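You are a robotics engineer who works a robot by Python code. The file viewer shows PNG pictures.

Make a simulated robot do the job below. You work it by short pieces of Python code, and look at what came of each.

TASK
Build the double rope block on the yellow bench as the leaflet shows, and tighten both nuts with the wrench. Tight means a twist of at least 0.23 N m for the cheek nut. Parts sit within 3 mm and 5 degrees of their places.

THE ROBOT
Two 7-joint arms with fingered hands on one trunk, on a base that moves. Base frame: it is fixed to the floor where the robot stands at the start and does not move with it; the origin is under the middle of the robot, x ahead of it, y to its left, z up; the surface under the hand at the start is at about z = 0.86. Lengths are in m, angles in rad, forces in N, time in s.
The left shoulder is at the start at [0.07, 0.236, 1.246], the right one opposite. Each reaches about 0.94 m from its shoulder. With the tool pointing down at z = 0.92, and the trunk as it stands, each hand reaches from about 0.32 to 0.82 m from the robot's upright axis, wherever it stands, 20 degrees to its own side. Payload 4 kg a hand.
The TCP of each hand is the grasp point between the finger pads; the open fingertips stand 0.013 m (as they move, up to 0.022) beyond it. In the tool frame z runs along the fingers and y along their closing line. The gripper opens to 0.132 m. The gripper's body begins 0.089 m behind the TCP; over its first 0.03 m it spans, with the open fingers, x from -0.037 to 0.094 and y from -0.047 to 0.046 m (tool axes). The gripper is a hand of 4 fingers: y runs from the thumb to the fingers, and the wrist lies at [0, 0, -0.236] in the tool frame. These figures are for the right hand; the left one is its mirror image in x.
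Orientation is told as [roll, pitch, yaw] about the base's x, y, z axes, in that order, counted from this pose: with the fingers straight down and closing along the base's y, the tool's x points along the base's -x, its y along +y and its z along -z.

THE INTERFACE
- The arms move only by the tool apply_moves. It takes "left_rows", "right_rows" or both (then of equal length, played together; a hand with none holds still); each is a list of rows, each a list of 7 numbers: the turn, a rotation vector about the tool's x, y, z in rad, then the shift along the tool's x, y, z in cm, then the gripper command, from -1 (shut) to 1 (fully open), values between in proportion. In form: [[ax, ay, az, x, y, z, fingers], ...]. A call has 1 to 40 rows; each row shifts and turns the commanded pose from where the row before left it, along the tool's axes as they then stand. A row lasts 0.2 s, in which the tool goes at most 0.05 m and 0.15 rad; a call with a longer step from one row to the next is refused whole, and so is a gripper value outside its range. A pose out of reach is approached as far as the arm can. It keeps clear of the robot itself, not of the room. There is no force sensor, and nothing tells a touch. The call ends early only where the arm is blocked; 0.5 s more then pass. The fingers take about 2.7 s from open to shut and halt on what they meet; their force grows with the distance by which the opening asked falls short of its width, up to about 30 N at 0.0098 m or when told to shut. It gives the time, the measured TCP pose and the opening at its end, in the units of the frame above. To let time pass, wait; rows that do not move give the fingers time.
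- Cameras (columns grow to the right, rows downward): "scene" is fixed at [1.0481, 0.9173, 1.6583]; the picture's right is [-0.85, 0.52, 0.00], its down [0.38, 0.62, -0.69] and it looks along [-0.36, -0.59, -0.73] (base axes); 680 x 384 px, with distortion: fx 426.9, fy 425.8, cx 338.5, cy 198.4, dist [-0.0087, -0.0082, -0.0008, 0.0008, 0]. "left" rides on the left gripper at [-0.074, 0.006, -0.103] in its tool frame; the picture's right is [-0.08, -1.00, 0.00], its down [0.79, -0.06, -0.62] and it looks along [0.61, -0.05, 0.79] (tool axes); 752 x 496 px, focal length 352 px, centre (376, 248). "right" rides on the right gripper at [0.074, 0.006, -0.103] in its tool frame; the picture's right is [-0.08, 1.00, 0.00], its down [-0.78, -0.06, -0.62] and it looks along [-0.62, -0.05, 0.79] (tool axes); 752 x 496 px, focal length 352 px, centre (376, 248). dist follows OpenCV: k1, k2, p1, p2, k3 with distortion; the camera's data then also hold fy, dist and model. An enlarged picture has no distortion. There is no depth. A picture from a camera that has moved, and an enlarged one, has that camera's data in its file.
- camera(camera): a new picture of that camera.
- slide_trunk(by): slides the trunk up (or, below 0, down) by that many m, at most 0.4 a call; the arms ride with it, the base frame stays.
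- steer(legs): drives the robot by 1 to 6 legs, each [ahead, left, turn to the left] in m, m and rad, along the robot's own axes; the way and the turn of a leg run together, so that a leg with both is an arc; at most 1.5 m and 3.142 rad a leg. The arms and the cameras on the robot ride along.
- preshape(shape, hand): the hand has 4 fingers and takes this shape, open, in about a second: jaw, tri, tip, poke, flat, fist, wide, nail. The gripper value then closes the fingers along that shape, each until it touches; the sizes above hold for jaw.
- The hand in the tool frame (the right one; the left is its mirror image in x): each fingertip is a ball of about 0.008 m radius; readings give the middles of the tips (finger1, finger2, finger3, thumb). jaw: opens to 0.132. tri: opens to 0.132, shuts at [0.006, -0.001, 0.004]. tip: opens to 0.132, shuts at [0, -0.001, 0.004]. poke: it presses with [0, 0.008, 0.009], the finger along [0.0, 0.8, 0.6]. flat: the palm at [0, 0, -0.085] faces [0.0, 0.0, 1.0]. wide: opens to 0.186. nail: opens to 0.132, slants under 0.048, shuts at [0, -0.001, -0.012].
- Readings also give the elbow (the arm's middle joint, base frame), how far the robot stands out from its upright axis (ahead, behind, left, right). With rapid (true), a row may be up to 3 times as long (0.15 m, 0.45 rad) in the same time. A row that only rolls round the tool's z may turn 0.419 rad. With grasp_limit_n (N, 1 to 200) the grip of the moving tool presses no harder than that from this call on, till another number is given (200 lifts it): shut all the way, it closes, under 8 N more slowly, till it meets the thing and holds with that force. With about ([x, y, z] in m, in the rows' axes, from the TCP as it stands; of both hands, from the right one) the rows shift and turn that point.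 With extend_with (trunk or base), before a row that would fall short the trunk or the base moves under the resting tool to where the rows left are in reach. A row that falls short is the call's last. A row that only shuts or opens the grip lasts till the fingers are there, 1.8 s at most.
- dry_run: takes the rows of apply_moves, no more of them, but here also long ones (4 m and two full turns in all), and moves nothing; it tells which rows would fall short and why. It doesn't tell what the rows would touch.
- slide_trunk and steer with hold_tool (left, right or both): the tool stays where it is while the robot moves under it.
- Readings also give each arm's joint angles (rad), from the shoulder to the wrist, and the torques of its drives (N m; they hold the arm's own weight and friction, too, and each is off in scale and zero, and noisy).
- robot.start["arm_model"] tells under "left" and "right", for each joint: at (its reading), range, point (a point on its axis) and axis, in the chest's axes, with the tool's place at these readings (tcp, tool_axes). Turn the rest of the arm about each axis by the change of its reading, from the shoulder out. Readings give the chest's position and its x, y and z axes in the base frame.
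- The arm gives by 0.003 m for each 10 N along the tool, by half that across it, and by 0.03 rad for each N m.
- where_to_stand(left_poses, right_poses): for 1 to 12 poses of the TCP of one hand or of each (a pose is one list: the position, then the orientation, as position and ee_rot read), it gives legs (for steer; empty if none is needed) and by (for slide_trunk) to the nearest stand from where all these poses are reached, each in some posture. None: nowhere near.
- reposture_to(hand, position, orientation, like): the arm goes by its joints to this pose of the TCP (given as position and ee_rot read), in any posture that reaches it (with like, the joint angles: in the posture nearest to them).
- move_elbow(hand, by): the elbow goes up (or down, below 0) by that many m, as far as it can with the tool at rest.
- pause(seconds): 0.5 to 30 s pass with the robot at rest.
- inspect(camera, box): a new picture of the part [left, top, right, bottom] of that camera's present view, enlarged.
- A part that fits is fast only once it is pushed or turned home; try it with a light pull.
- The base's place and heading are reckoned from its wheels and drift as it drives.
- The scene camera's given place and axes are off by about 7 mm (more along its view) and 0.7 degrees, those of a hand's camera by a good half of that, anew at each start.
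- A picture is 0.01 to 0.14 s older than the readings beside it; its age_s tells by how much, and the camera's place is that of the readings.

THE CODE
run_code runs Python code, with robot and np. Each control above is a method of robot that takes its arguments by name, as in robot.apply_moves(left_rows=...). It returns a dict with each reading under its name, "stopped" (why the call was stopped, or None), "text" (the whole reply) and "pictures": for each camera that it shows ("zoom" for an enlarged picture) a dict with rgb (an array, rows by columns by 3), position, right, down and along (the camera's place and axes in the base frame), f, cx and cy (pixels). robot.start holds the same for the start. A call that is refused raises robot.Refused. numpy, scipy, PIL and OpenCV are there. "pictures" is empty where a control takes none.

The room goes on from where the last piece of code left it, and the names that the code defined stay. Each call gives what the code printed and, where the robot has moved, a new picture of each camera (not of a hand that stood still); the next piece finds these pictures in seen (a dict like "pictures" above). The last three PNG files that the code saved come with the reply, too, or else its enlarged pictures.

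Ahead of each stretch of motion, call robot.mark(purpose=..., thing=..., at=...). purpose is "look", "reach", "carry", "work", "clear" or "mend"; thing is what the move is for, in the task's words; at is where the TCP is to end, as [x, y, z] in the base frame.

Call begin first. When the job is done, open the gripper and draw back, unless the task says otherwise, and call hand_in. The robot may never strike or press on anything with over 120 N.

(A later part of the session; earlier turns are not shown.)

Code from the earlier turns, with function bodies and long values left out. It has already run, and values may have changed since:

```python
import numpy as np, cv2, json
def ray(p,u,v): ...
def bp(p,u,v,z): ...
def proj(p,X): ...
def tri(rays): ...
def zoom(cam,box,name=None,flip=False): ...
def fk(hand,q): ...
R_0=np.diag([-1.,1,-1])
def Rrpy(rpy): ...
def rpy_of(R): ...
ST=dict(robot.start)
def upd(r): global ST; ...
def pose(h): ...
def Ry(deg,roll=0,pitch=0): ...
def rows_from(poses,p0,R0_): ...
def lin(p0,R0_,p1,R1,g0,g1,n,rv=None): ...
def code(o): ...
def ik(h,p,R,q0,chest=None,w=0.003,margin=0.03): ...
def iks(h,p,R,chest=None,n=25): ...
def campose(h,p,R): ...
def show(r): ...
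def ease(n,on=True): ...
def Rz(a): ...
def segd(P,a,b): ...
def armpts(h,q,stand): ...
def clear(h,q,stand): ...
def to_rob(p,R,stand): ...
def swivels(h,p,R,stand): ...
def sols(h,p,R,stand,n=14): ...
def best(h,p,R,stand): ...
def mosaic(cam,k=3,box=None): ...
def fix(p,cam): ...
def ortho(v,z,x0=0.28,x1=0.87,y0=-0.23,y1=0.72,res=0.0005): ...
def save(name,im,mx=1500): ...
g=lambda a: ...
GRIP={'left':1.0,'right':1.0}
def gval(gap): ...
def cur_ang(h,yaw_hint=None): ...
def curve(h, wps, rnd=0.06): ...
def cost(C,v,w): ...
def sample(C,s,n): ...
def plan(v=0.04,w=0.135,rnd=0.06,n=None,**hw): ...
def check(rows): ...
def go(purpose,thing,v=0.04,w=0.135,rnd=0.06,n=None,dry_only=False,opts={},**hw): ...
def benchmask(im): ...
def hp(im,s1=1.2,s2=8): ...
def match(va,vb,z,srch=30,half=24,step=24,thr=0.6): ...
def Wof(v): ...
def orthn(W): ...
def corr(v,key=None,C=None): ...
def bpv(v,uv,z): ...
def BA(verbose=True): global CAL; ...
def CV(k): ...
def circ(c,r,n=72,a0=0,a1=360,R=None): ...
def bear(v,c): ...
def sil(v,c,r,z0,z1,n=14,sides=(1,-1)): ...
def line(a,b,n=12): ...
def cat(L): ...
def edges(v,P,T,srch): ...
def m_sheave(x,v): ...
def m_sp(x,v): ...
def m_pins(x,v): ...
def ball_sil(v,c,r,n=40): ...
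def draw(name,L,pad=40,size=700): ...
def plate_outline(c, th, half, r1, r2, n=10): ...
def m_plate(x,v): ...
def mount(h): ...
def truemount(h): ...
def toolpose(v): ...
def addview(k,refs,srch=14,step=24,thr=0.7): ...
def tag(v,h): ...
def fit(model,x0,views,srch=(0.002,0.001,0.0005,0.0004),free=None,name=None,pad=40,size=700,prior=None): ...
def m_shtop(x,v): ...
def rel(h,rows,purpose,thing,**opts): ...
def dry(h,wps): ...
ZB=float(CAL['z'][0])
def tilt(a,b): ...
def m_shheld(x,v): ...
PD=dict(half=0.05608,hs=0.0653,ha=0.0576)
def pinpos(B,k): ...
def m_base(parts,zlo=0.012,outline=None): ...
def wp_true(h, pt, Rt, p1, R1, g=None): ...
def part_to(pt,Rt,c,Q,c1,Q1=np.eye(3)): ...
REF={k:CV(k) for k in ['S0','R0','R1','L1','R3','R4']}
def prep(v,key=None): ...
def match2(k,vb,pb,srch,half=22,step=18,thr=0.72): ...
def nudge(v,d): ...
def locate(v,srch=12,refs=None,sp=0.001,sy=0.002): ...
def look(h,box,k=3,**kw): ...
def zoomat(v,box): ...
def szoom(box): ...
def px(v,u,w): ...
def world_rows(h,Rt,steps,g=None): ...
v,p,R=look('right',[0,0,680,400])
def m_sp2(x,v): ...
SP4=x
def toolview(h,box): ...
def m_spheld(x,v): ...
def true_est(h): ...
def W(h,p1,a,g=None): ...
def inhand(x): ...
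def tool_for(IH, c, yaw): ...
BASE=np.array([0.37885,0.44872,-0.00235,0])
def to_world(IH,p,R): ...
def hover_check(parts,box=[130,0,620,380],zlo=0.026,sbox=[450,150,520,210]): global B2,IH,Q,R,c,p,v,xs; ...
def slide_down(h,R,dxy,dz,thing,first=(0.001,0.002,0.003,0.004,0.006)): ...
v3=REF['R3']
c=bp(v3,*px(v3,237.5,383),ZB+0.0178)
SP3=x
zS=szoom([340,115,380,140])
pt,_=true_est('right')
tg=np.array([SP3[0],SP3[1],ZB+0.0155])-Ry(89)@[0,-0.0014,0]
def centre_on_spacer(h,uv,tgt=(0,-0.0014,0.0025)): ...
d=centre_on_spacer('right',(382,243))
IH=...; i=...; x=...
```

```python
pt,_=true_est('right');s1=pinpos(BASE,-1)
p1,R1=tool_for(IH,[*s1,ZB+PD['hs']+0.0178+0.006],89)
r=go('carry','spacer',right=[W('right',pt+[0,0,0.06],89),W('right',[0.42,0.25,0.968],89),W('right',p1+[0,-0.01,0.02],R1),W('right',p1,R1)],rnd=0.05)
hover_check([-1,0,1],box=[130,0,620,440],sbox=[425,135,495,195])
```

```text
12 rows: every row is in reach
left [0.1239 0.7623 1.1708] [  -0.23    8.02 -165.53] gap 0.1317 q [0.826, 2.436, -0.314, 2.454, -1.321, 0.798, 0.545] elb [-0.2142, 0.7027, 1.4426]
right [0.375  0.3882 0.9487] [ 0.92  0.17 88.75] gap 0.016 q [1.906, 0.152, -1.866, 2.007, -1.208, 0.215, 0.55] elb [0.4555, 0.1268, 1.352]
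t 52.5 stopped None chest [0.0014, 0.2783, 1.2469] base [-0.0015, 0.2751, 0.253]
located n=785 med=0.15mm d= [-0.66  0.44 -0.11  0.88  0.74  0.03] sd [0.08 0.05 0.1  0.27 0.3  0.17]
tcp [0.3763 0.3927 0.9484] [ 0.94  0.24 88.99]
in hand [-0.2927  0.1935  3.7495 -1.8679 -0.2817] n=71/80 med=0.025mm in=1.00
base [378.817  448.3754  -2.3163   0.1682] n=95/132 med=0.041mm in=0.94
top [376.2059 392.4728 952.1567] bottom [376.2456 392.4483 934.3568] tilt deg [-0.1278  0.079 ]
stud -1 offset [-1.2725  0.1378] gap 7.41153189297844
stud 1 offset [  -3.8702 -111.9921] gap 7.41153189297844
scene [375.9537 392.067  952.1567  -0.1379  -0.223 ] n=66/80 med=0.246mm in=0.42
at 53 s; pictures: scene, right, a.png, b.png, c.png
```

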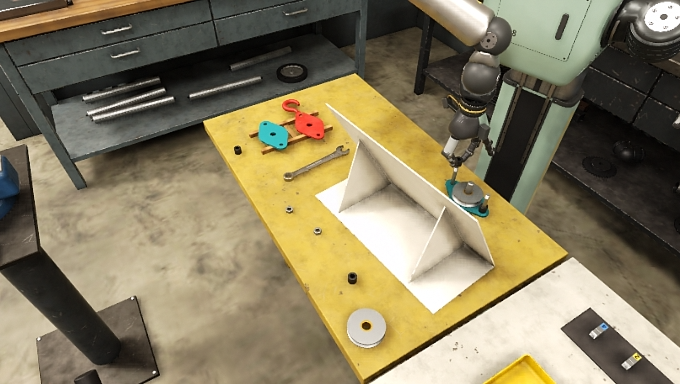

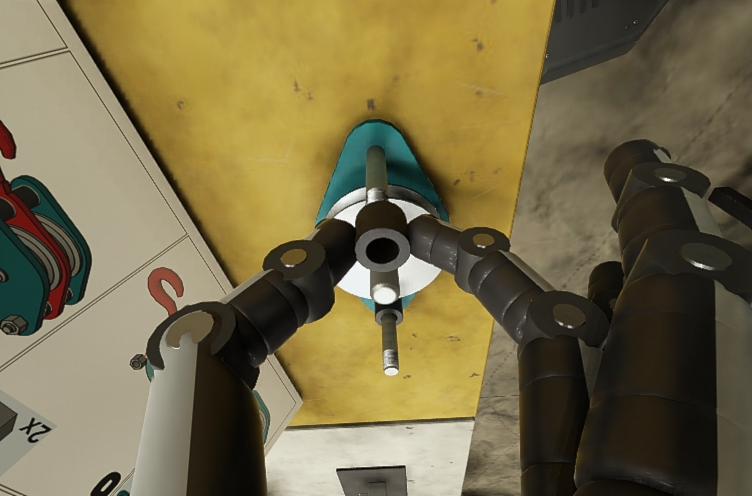

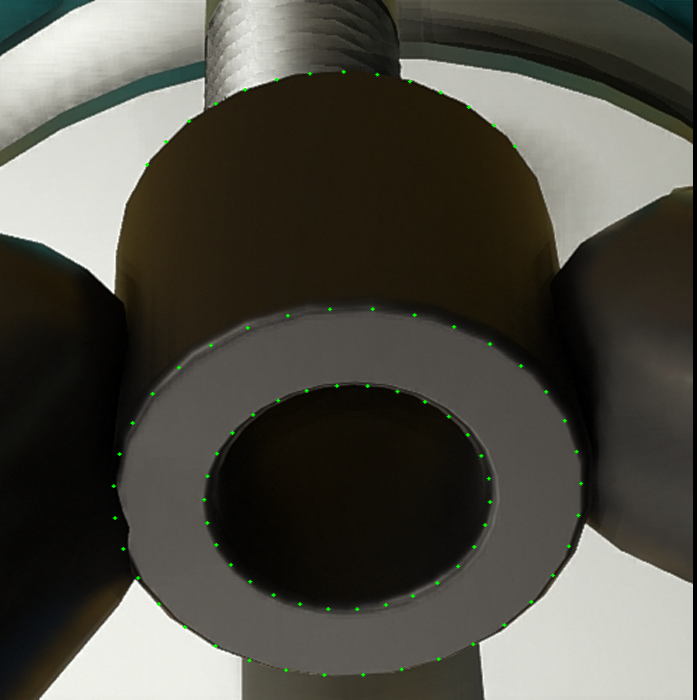

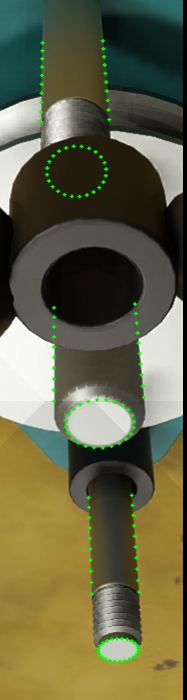

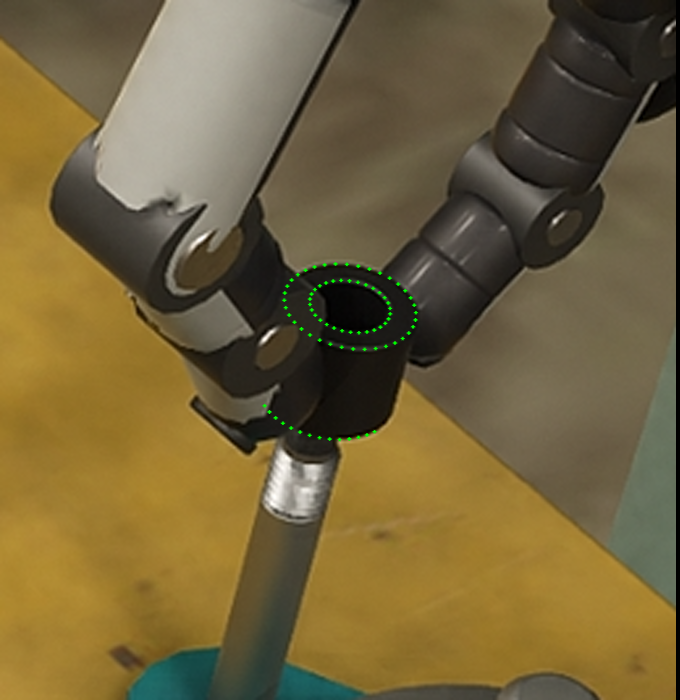

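```python
r=slide_down('right',R,[0.0013,-0.0001],c[2]-(ZB+0.006+0.0178+0.0006),'spacer',first=(0.0015,0.003,0.003,0.004,0.006))
def orthoplot(name,v,z,x0,x1,y0,y1,res=0.0002,grid=0.01):
    im=ortho(v,z,x0,x1,y0,y1,res).copy()
    for x in np.arange(np.ceil(x0/grid)*grid,x1,grid):
        i=int(round((x1-x)/res));cv2.line(im,(0,i),(12,i),(0,0,255),1);cv2.putText(im,'%d'%round(x*1000),(14,i+4),0,0.38,(0,0,255),1)
    for y in np.arange(np.ceil(y0/grid)*grid,y1,grid):
        j=int(round((y1-y)/res));cv2.line(im,(j,0),(j,12),(0,0,255),1);cv2.putText(im,'%d'%round(y*1000),(j-12,24),0,0.38,(0,0,255),1)
    for x in np.arange(np.ceil(x0/grid)*grid,x1,grid):
        for y in np.arange(np.ceil(y0/grid)*grid,y1,grid): cv2.circle(im,(int(round((y1-y)/res)),int(round((x1-x)/res))),1,(0,0,255),-1)
    save(name,im)
orthoplot('a.png',REF['R0'],ZB+0.0136,0.51,0.77,-0.11,0.07,0.00025)
zS=szoom([255,95,345,160])
for nm in('RED','TEAL'):
    x,i=fit(m_plate,globals()[nm],[REF['R0'],zS],free=[0,1,2,3],srch=(0.001,0.0005));print(nm,x*1000,i);globals()[nm]=x
```

```text
left [0.1239 0.7624 1.1707] [  -0.23    8.02 -165.53] gap 0.1317 q [0.827, 2.435, -0.318, 2.457, -1.319, 0.794, 0.546] elb [-0.2117, 0.7057, 1.442]
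right [0.3778 0.3883 0.8826] [ 0.92  0.23 88.75] gap 0.016 q [1.787, 0.115, -1.972, 1.951, -1.14, 0.079, 0.515] elb [0.4605, 0.1427, 1.3144]
t 55.0 stopped None chest [0.0004, 0.2779, 1.2472] base [-0.0015, 0.2751, 0.253]
[[0.0226, 0.079, 0.0039], [0.0005, 0.015, 0.0044], [-0.0236, 0.0863, -0.0001], [-0.0004, -0.0167, 0.0026]]
RED [579.3099 -14.1496  18.7474  -2.172   56.0762  42.8004  16.7018   8.6353   5.623 ] n=282/288 med=0.105mm in=0.85
TEAL [691.8611 -29.9027  19.7083  -2.1007  56.0757  42.8437  16.6726   8.517    5.584 ] n=288/288 med=0.086mm in=0.94
at 55 s; pictures: scene, right, a.png
```

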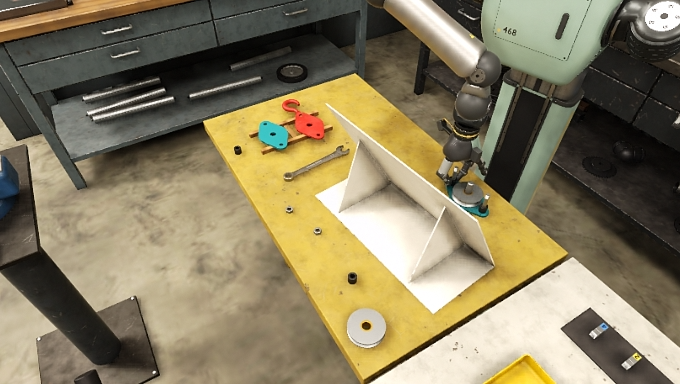

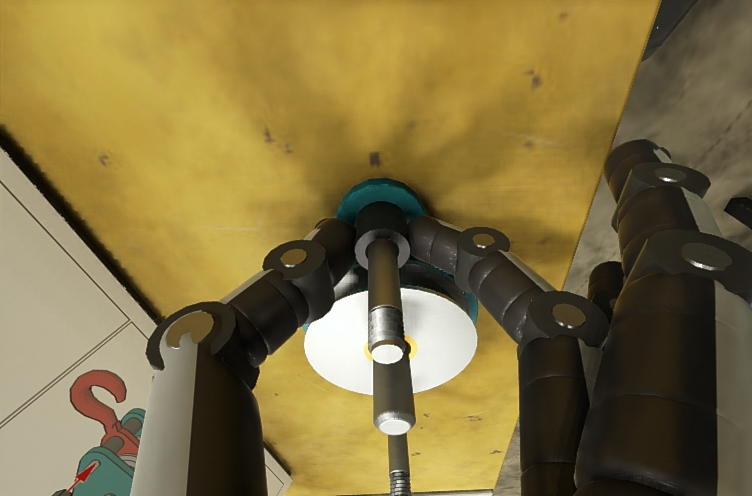

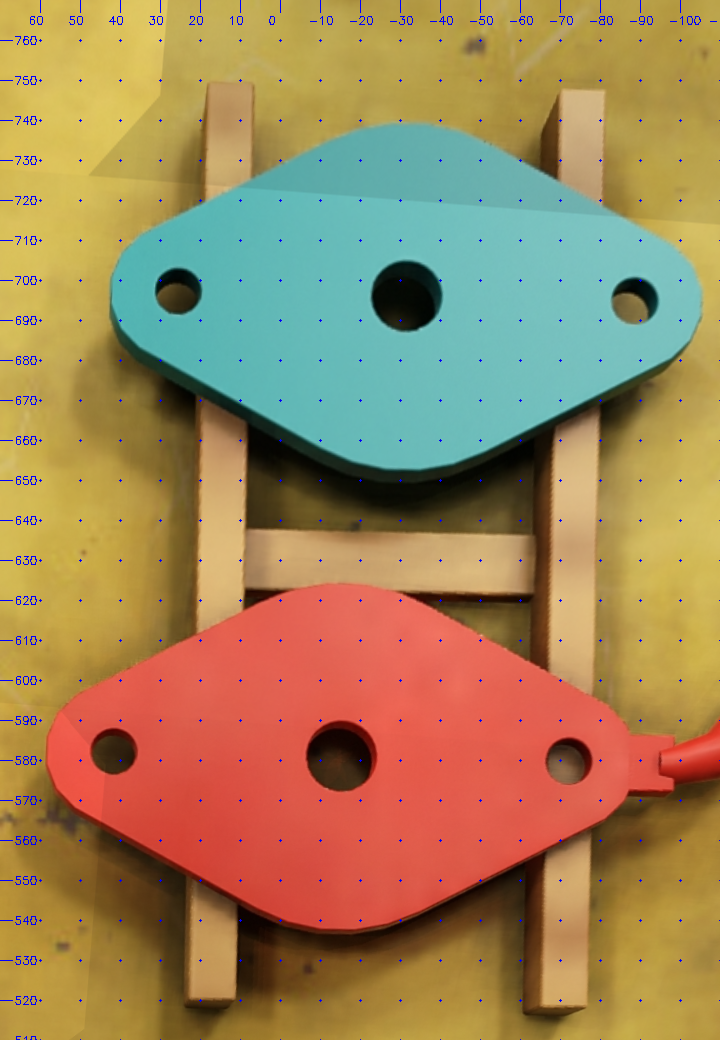

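```python
r=rel('right',[[0,0,0,0,0,0,gval(0.038)]],'clear','spacer')
pt,_=true_est('right');yawR=90+np.degrees(RED[3]*10);Rg=Ry(yawR)
tgR=np.array([RED[0],RED[1],ZB+0.0207])+Rg@[0.010,0.0005,0]
r=go('reach','hook plate',right=[W('right',pt+[0,0,0.085],89),W('right',[0.44,0.2,0.97],89),W('right',tgR+[0,0,0.065],yawR)],rnd=0.04)
r=upd(robot.preshape(shape='jaw',hand='right'));GRIP['right']=1.0
r=go('reach','hook plate',v=0.02,right=[W('right',tgR+[0,0,0.018],yawR,gval(0.092))]);print(ST['right_fingertips'])
```

```text
left [0.1239 0.7624 1.1708] [  -0.23    8.02 -165.53] gap 0.1317 q [0.827, 2.435, -0.318, 2.457, -1.319, 0.794, 0.546] elb [-0.2117, 0.7057, 1.442]
right [0.3776 0.3878 0.8824] [ 0.92  0.23 88.75] gap 0.037 q [1.787, 0.115, -1.972, 1.953, -1.14, 0.079, 0.515] elb [0.4605, 0.1427, 1.3144]
t 56.7 stopped None chest [0.0004, 0.2778, 1.2472] base [-0.0015, 0.2751, 0.253]
[[0.0231, 0.1011, -0.0105], [-0.0001, 0.0262, 0.0058], [-0.023, 0.101, -0.0104], [-0.0001, -0.0284, 0.0049]]
16 rows: every row is in reach
left [0.125  0.76   1.1711] [  -0.34    8.02 -165.53] gap 0.1317 q [0.822, 2.44, -0.312, 2.449, -1.323, 0.801, 0.539] elb [-0.2135, 0.7024, 1.4423]
right [ 0.5769 -0.0268  0.9458] [-0.06 -0.17 88.29] gap 0.037 q [2.11, 1.154, -2.236, 1.784, -1.363, 0.169, -0.709] elb [0.348, -0.1919, 1.3109]
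t 61.0 stopped None chest [0.0027, 0.2756, 1.2445] base [-0.0015, 0.2751, 0.253]
6 rows: every row is in reach
left [0.125  0.7599 1.1711] [  -0.34    8.02 -165.53] gap 0.1317 q [0.824, 2.438, -0.314, 2.45, -1.323, 0.799, 0.541] elb [-0.2127, 0.7066, 1.442]
right [ 0.5765 -0.0305  0.9002] [-0.06 -0.06 88.29] gap 0.0953 q [2.023, 1.147, -2.278, 1.768, -1.25, 0.12, -0.71] elb [0.3562, -0.1935, 1.2977]
t 63.6 stopped None chest [0.0019, 0.2755, 1.2455] base [-0.0015, 0.2751, 0.253]
[[0.0222, 0.0554, 0.0048], [0.0001, 0.0553, 0.0051], [-0.0229, 0.055, 0.0046], [0.0002, -0.0581, 0.0034]]
at 64 s; pictures: scene, right
```

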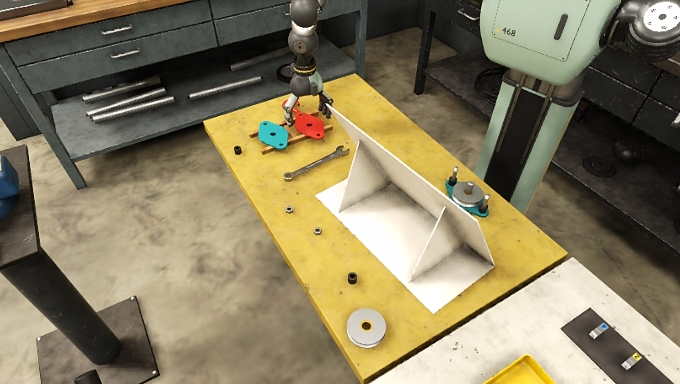

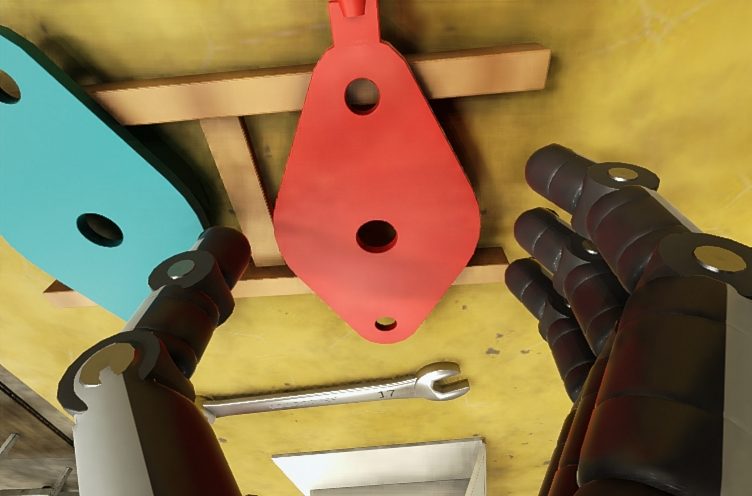

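```python
v,p,R=look('right',[0,0,720,440]);REF['R7']=v
c=bp(v,*px(v,376.5,235.5),ZB+0.0187);print(c)
x,i=fit(m_plate,RED,[v],free=[0,1,2,3],srch=(0.001,0.0005,0.0003),name='a.png');print(x*1000,i);RED=x
for t in ST['right_fingertips']: print(p+R@t)
print('target',tgR)
save('b.png',szoom([270,95,335,145])['rgb'])
```

```text
located n=367 med=0.11mm d= [-0.87 -0.34  0.84 -1.11  0.96 -0.51] sd [0.17 0.09 0.12 0.36 0.37 0.51]
tcp [ 0.5763 -0.025   0.9002] [ 0.01 -0.03 88.63]
[ 0.5791 -0.0148  0.8802]
[579.3002 -14.0087  18.5291  -1.9233  56.0762  42.8004  16.7018   8.6353   5.623 ] n=139/144 med=0.063mm in=0.90
[ 0.5204 -0.0459  0.8954]
[ 0.5211 -0.0238  0.8951]
[ 0.5219 -0.0008  0.8956]
[ 0.6344 -0.0266  0.8968]
target [ 0.5786 -0.0241  0.8822]
at 64 s; pictures: a.png, b.png
```

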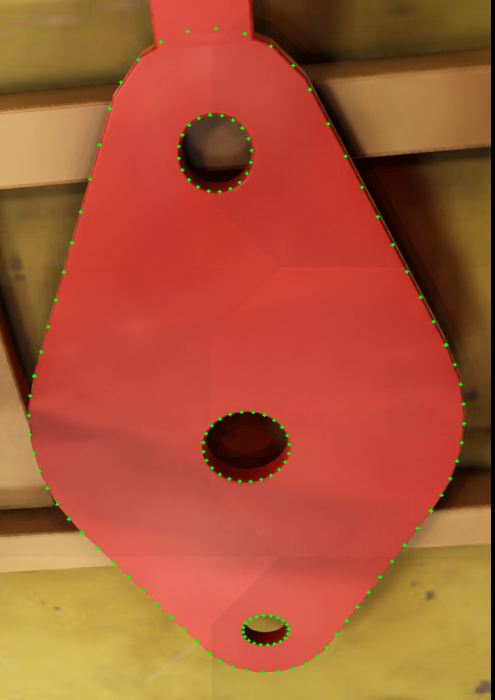

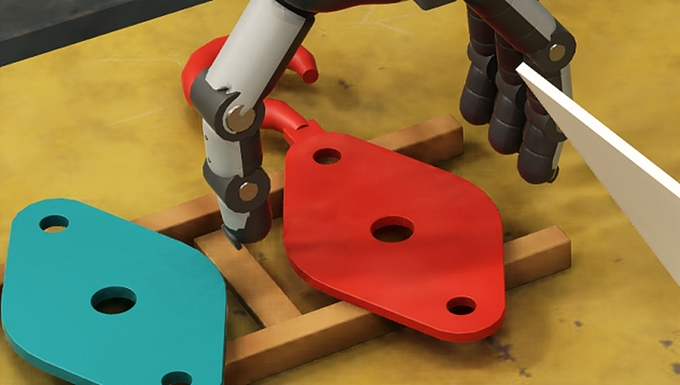

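```python
dz=p[2]-(ZB+0.0160+0.0044)
rows=world_rows('right',R,[[0.0002,0.0007,-dz*0.3],[0,0.0003,-dz*0.4],[0,0,-dz*0.3]])
r=rel('right',rows+[[0,0,0,0,0,0,GRIP['right']]]*0,'reach','hook plate')
zt=toolview('right',[200,0,560,380])
def m_plheld(x,v):
    Q=tilt(x[3],x[4])@Rz(x[5]*10);u=np.array([0,0.05608,0])
    P,T=cat([plate_outline(np.zeros(3),0,0.05608,0.0428,0.01668),circ([0,0,0],PR[0],30),circ(u,PR[1],24),circ(-u,PR[1],24)])
    return P@Q.T+x[:3],T@Q.T
PR=(0.00862,0.00562)
x,i=fit(m_plheld,[0.0105,-0.003,-0.0018,0,0,np.pi/20],[zt],free=[0,1,2,5],srch=(0.002,0.001,0.0005,0.0003),name='a.png');print(x*1000,i)
```

```text
left [0.125  0.7599 1.1711] [  -0.34    8.02 -165.53] gap 0.1317 q [0.824, 2.438, -0.314, 2.45, -1.323, 0.799, 0.541] elb [-0.2144, 0.7025, 1.4435]
right [ 0.5736 -0.0302  0.8833] [-0.06 -0.17 88.29] gap 0.0917 q [1.976, 1.14, -2.281, 1.758, -1.208, 0.101, -0.712] elb [0.3585, -0.1914, 1.2931]
t 64.6 stopped None chest [0.0019, 0.2755, 1.2455] base [-0.0015, 0.2751, 0.253]
[[0.0225, 0.0534, 0.0049], [-0.0005, 0.0542, 0.0053], [-0.0226, 0.0538, 0.0051], [-0.0001, -0.0561, 0.0024]]
[ 10.5888  -3.3857  -1.5761   0.       0.     157.5271] n=153/158 med=0.063mm in=0.87
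at 65 s; pictures: scene, right, a.png
```

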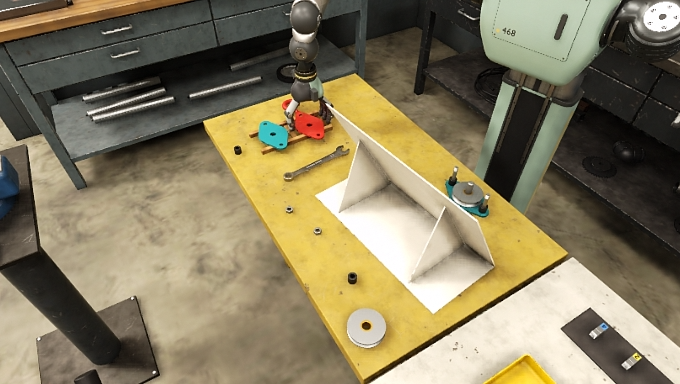

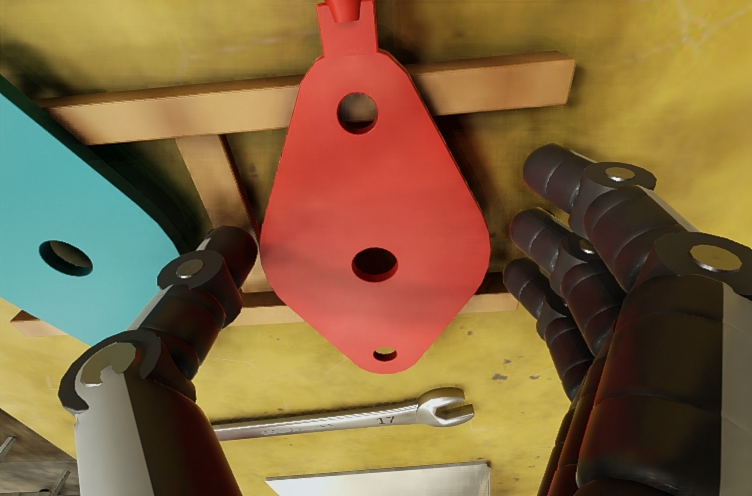

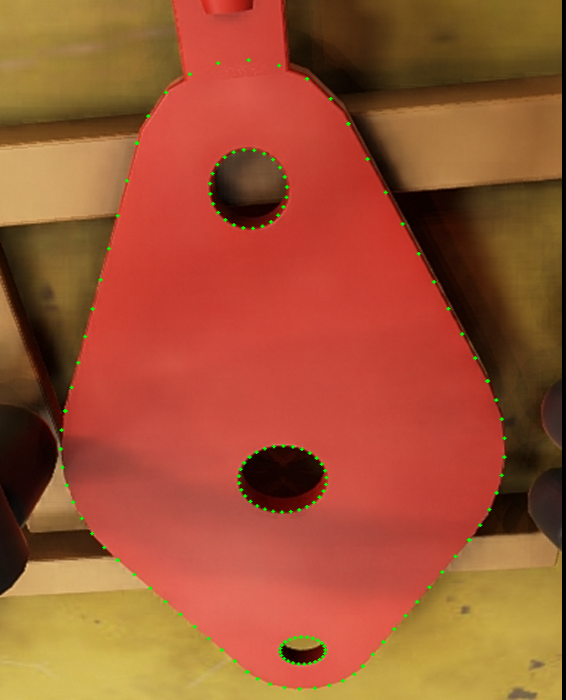

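```python
r=rel('right',[[0,0,0,0,-0.22,0.02,GRIP['right']],[0,0,0,0,0,0,-1]],'reach','hook plate',grasp_limit_n=25)
zt=toolview('right',[200,0,560,380])
x,i=fit(m_plheld,x+[0,0.0022,0,0,0,0],[zt],srch=(0.003,0.0015,0.0007,0.0003),name='a.png');print(x*1000,i)
```

```text
left [0.1249 0.76   1.1711] [  -0.34    8.02 -165.53] gap 0.1317 q [0.824, 2.438, -0.314, 2.45, -1.323, 0.799, 0.541] elb [-0.2144, 0.7025, 1.4435]
right [ 0.5778 -0.0295  0.8821] [-0.06 -0.17 88.29] gap 0.0776 q [1.974, 1.136, -2.279, 1.747, -1.206, 0.105, -0.716] elb [0.3593, -0.1893, 1.293]
t 65.9 stopped None chest [0.0018, 0.2755, 1.2455] base [-0.0015, 0.2751, 0.253]
[[0.023, 0.0418, 0.0047], [0.0001, 0.0471, 0.0048], [-0.0229, 0.0467, 0.0054], [0.0004, -0.052, 0.0025]]
[ 10.974   -1.5663  -1.5882   0.3083   0.2918 156.5437] n=154/158 med=0.069mm in=0.86
at 66 s; pictures: scene, right, a.png
```

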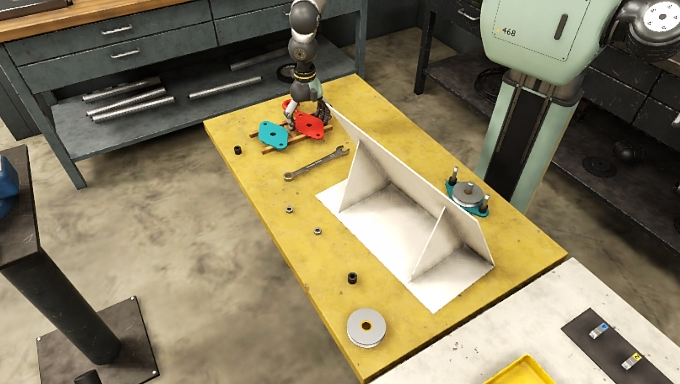

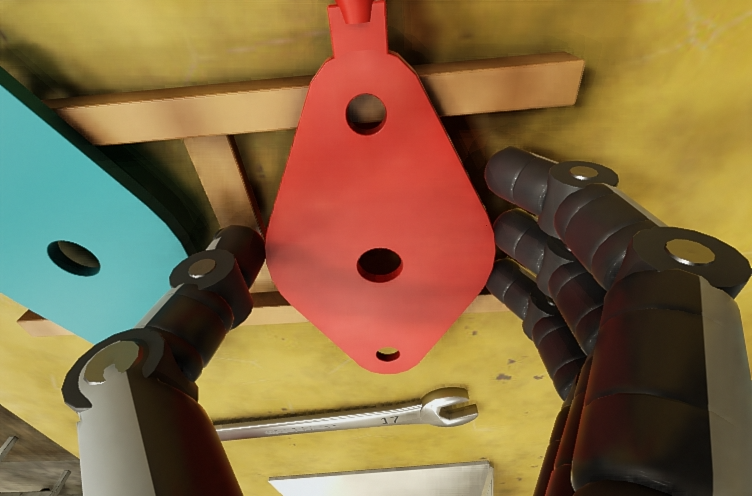

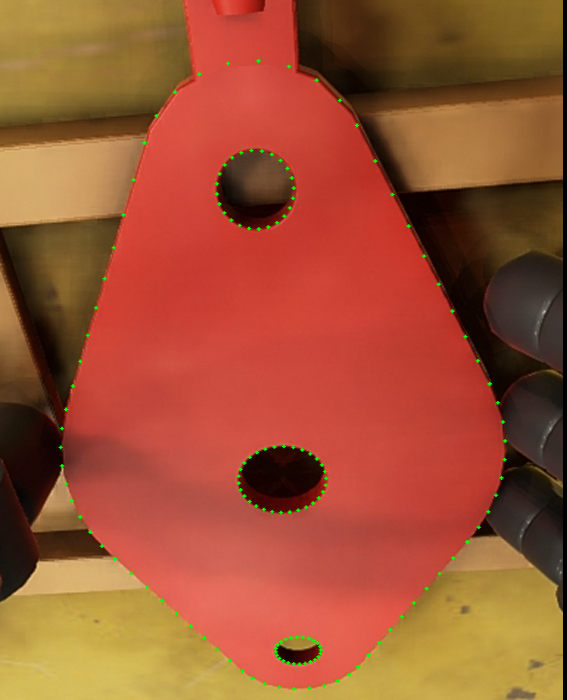

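```python
r=rel('right',[[0,0,0,0,0,0,-1]]*2+[[0,0,0,0,0,-d,-1] for d in (0.3,0.7,1.2,1.5,1.0)],'carry','hook plate',grasp_limit_n=200)
zt=toolview('right',[200,0,560,380])
x,i=fit(m_plheld,x,[zt],srch=(0.003,0.0015,0.0007,0.0003),name='a.png');print(x*1000,i)
```

```text
left [0.125  0.7599 1.1711] [  -0.34    8.02 -165.53] gap 0.1317 q [0.824, 2.438, -0.314, 2.45, -1.323, 0.799, 0.541] elb [-0.2144, 0.7025, 1.4435]
right [ 0.5779 -0.028   0.9291] [-0.06 -0.17 88.29] gap 0.0227 q [2.063, 1.155, -2.234, 1.77, -1.326, 0.147, -0.719] elb [0.3549, -0.1943, 1.3079]
t 67.8 stopped None chest [0.0018, 0.2755, 1.2455] base [-0.0015, 0.2751, 0.253]
[[0.0224, 0.0165, 0.0044], [0.0008, 0.022, 0.0047], [-0.0229, 0.0219, 0.0051], [-0.0003, -0.0177, 0.0023]]
[  9.2486  -2.5022  -0.2387   0.627    6.1911 156.451 ] n=58/158 med=0.142mm in=0.59
at 68 s; pictures: scene, right, a.png
```

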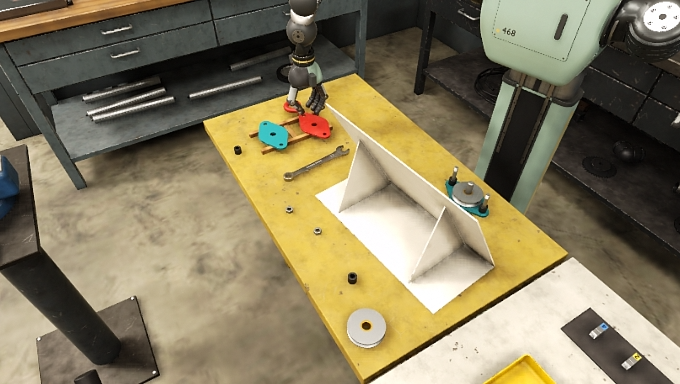

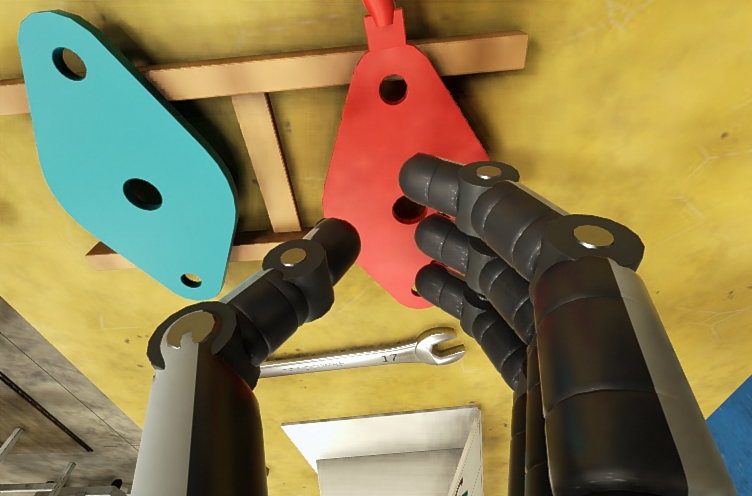

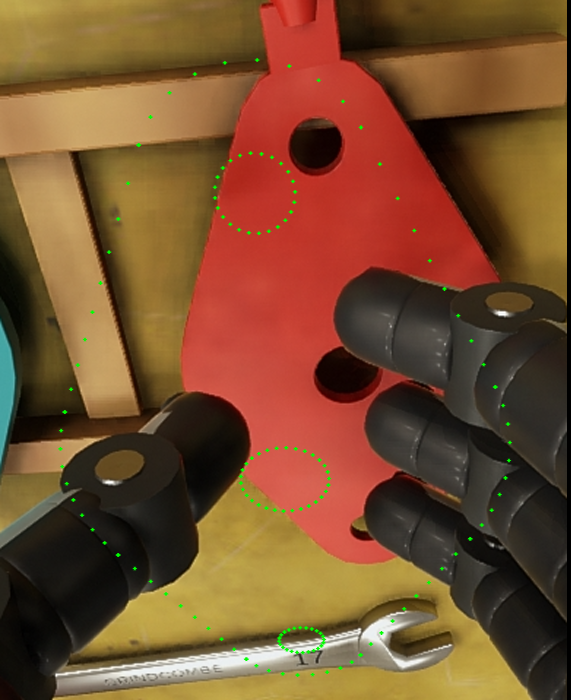

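```python
v,p,R=look('right',[0,0,720,440])
a,b=bp(v,*px(v,393,89),ZB+0.0187),bp(v,*px(v,408,210),ZB+0.0187);d=b-a
zS=szoom([270,95,345,150])
x0=RED.copy();x0[:2]=b[:2];x0[3]=np.arctan2(-d[0],d[1])/10
x,i=fit(m_plate,x0,[v,zS],free=[0,1,2,3],srch=(0.002,0.001,0.0005),name='a.png');print(x*1000,i,RED*1000);RED=x
x,i=fit(m_plate,TEAL,[v,zS],free=[0,1,2,3],srch=(0.002,0.001,0.0005));print(x*1000,i,TEAL*1000)
orthoplot('b.png',v,ZB+0.0136,0.50,0.70,-0.11,0.07,0.00025)
# fingertips against the picture, in the tool frame
zt=toolview('right',[280,140,520,310])
def m_tips(x,vv):
    L=[]
    for k,t in enumerate(ST['right_fingertips']): L.append(ball_sil(vv,R_0@np.array(t)+x[:3],0.009 if k==3 else 0.008,60))
    return cat(L)
draw('c.png',[(zt,m_tips(np.zeros(3),zt)[0])],size=1100)
```

```text
located n=582 med=0.12mm d= [-1.59 -0.88 -0.08 -0.75 -0.33 -1.21] sd [0.14 0.08 0.08 0.27 0.26 0.35]
tcp [ 0.579  -0.0249  0.9286] [ 0.01 -0.06 88.63]
[566.4116  -7.8478  18.5922   7.0381  56.0762  42.8004  16.7018   8.6353   5.623 ] n=224/288 med=0.112mm in=0.70 [579.3002 -14.0087  18.5291  -1.9233  56.0762  42.8004  16.7018   8.6353   5.623 ]
[691.9395 -29.8562  19.5399  -2.1517  56.0757  42.8437  16.6726   8.517    5.584 ] n=276/288 med=0.097mm in=0.88 [691.8611 -29.9027  19.7083  -2.1007  56.0757  42.8437  16.6726   8.517    5.584 ]
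at 68 s; pictures: a.png, b.png, c.png
```

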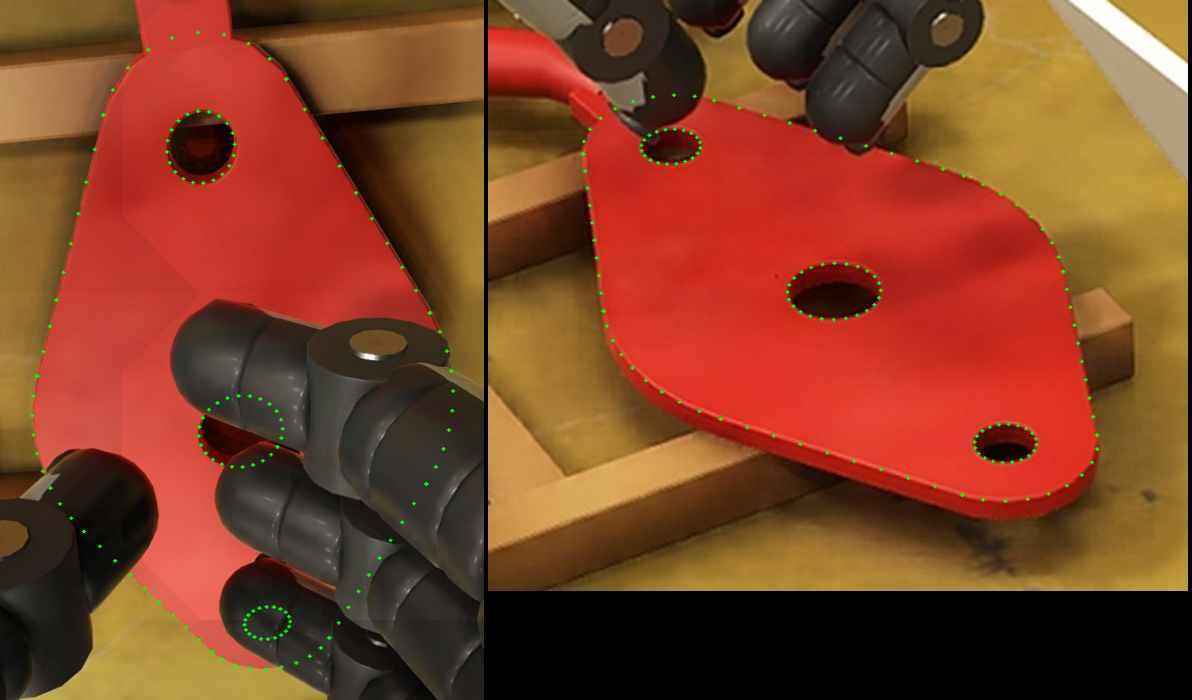

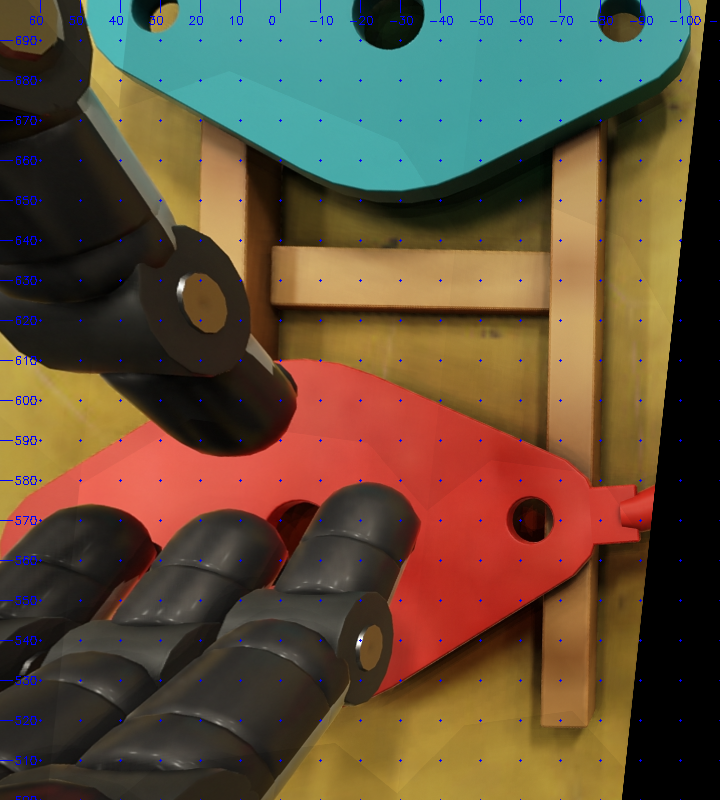

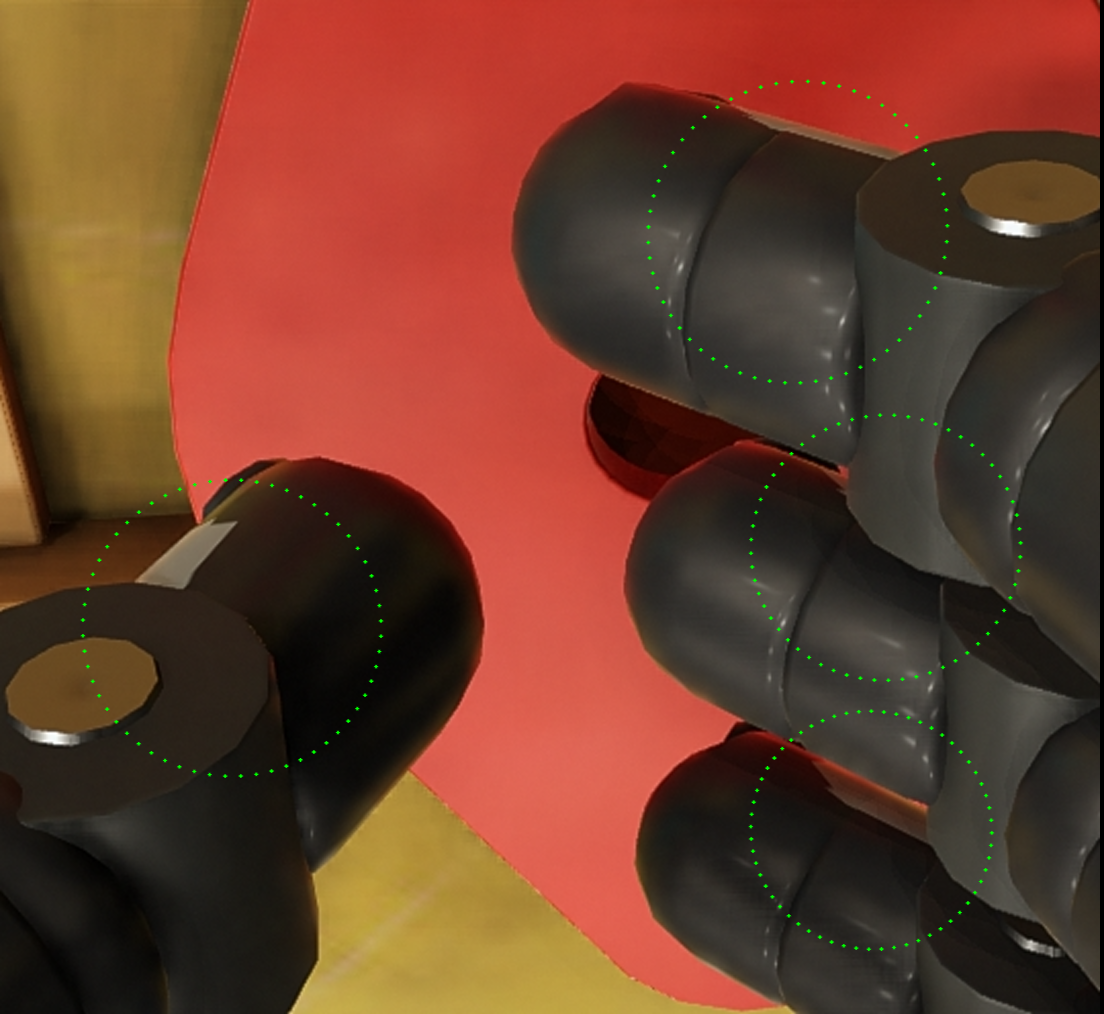

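```python
yawR=90+np.degrees(RED[3]*10);Rg=Ry(yawR)
tgR=np.array([RED[0],RED[1],ZB+0.0172])+Rg@[0.013,0.001,0]
ST['right_finger_gap']=0.01
GRIP['right']=-0.9
r=go('mend','hook plate',v=0.012,right=[wp_true('right',p,R,tgR+[0,0,0.028],Rg,gval(0.099)),wp_true('right',p,R,tgR+[0,0,0.016],Rg,gval(0.099))],rnd=0.005)
print(ST['right_fingertips'])
v,p,R=look('right',[60,0,720,440])
for t in ST['right_fingertips']: print(p+R@t)
print('target',tgR,yawR)
```

```text
12 rows: every row is in reach
left [0.125  0.76   1.1711] [  -0.34    8.02 -165.53] gap 0.1317 q [0.824, 2.438, -0.314, 2.45, -1.323, 0.799, 0.541] elb [-0.2144, 0.7025, 1.4435]
right [ 0.5643 -0.026   0.8938] [ 0.17  0.29 93.85] gap 0.0718 q [1.993, 1.164, -2.248, 1.806, -1.26, 0.091, -0.784] elb [0.3536, -0.1966, 1.2941]
t 71.2 stopped None chest [0.0019, 0.2755, 1.2455] base [-0.0015, 0.2751, 0.253]
[[0.0235, 0.0439, 0.0062], [0.0004, 0.0441, 0.0058], [-0.0223, 0.0442, 0.0062], [0.0004, -0.0452, 0.0042]]
located n=329 med=0.12mm d= [-1.21 -0.82 -0.54 -0.58 -0.04  0.18] sd [0.21 0.1  0.16 0.49 0.42 0.65]
tcp [ 0.5656 -0.0211  0.8941] [ 0.16  0.26 94.31]
[ 0.5236 -0.0479  0.8881]
[ 0.5216 -0.0249  0.8884]
[ 0.5198 -0.0023  0.8879]
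[ 0.6107 -0.0182  0.8898]
target [ 0.5663 -0.0209  0.8787] 94.03255821150321
at 72 s; pictures: scene, right, 507_zoom.png, 508_zoom.png, 509_zoom.png
```

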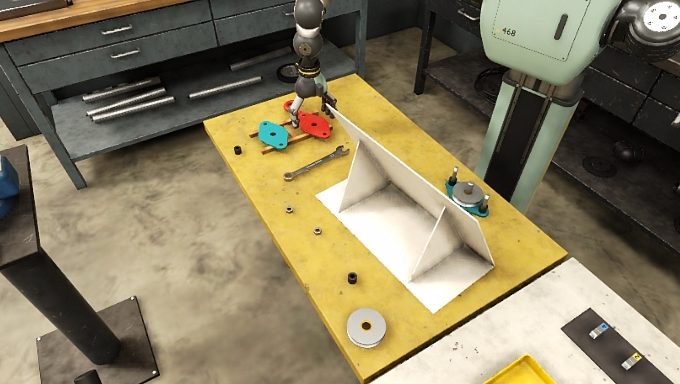

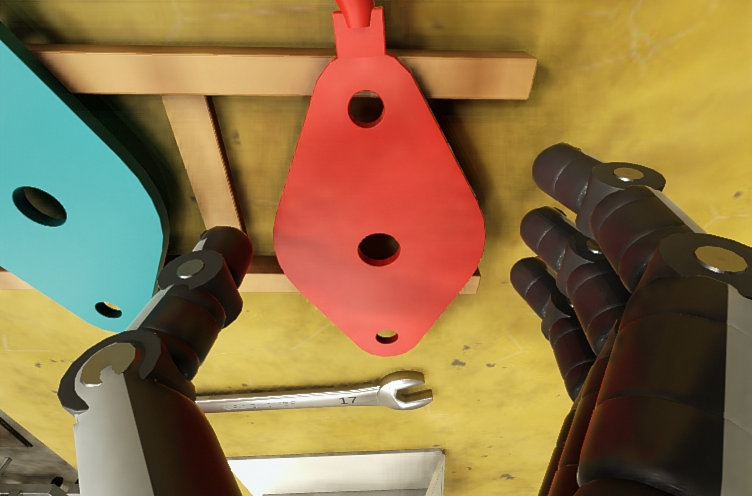

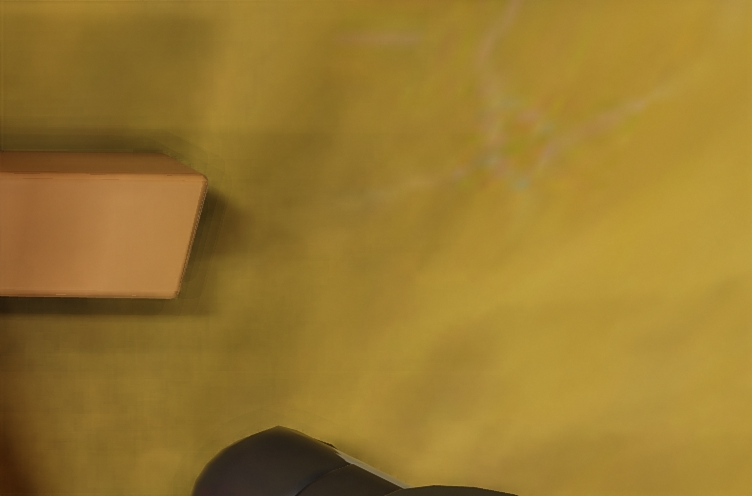

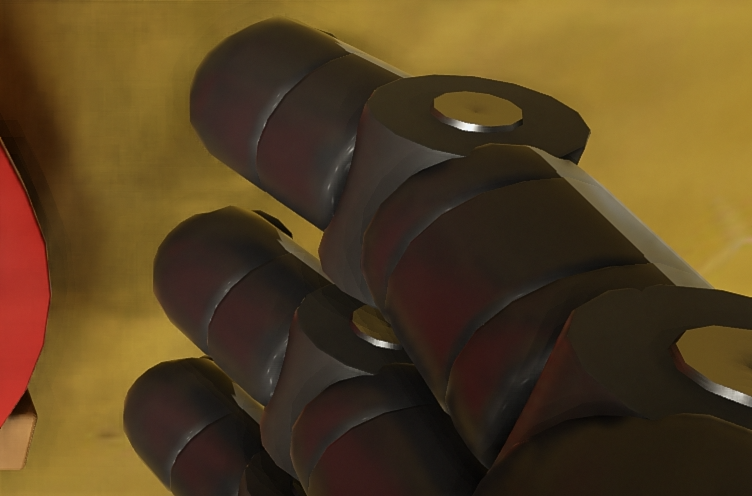

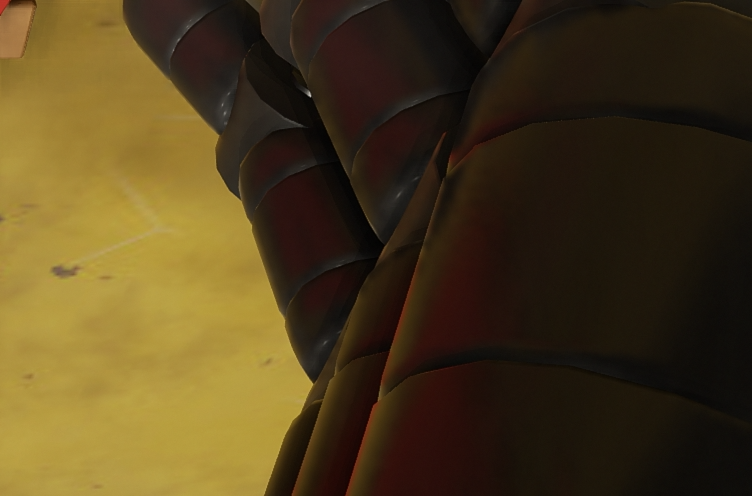

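```python
x,i=fit(m_plate,RED,[v],free=[0,1,2,3],srch=(0.002,0.001,0.0005));print(x*1000,i,RED*1000)
if np.abs(x[:2]-RED[:2]).max()<0.001:
    d=tgR-p
    rows=world_rows('right',R,[[0,d[1],d[2]*0.3],[0,0,d[2]*0.4],[0,0,d[2]*0.3]],gval(0.094))
    r=rel('right',rows,'mend','hook plate')
    zt=toolview('right',[200,0,560,380])
    x,i=fit(m_plheld,[0.013,-0.0015,0.0014,0,0,np.pi/20],[zt],free=[0,1,2,5],srch=(0.002,0.001,0.0005,0.0003),name='a.png');print(x*1000,i)
    save('b.png',szoom([280,100,340,145])['rgb'])
```

```text
[566.5044  -7.7546  18.5165   7.1491  56.0762  42.8004  16.7018   8.6353   5.623 ] n=140/144 med=0.067mm in=0.89 [566.4116  -7.8478  18.5922   7.0381  56.0762  42.8004  16.7018   8.6353   5.623 ]
left [0.125  0.76   1.1711] [  -0.34    8.02 -165.53] gap 0.1317 q [0.824, 2.438, -0.314, 2.45, -1.323, 0.799, 0.541] elb [-0.2144, 0.7025, 1.4435]
right [ 0.565  -0.0251  0.8786] [ 0.17  0.17 93.97] gap 0.0954 q [1.957, 1.159, -2.253, 1.796, -1.225, 0.075, -0.787] elb [0.3605, -0.1933, 1.2888]
t 72.8 stopped None chest [0.0019, 0.2755, 1.2455] base [-0.0015, 0.2751, 0.253]
[[0.0234, 0.0558, 0.005], [-0.0001, 0.0564, 0.0047], [-0.0226, 0.0555, 0.0048], [0.0003, -0.0567, 0.004]]
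[ 13.2112  -1.901    1.3992   0.       0.     156.5781] n=147/158 med=0.070mm in=0.87
at 73 s; pictures: scene, right, a.png, b.png
```

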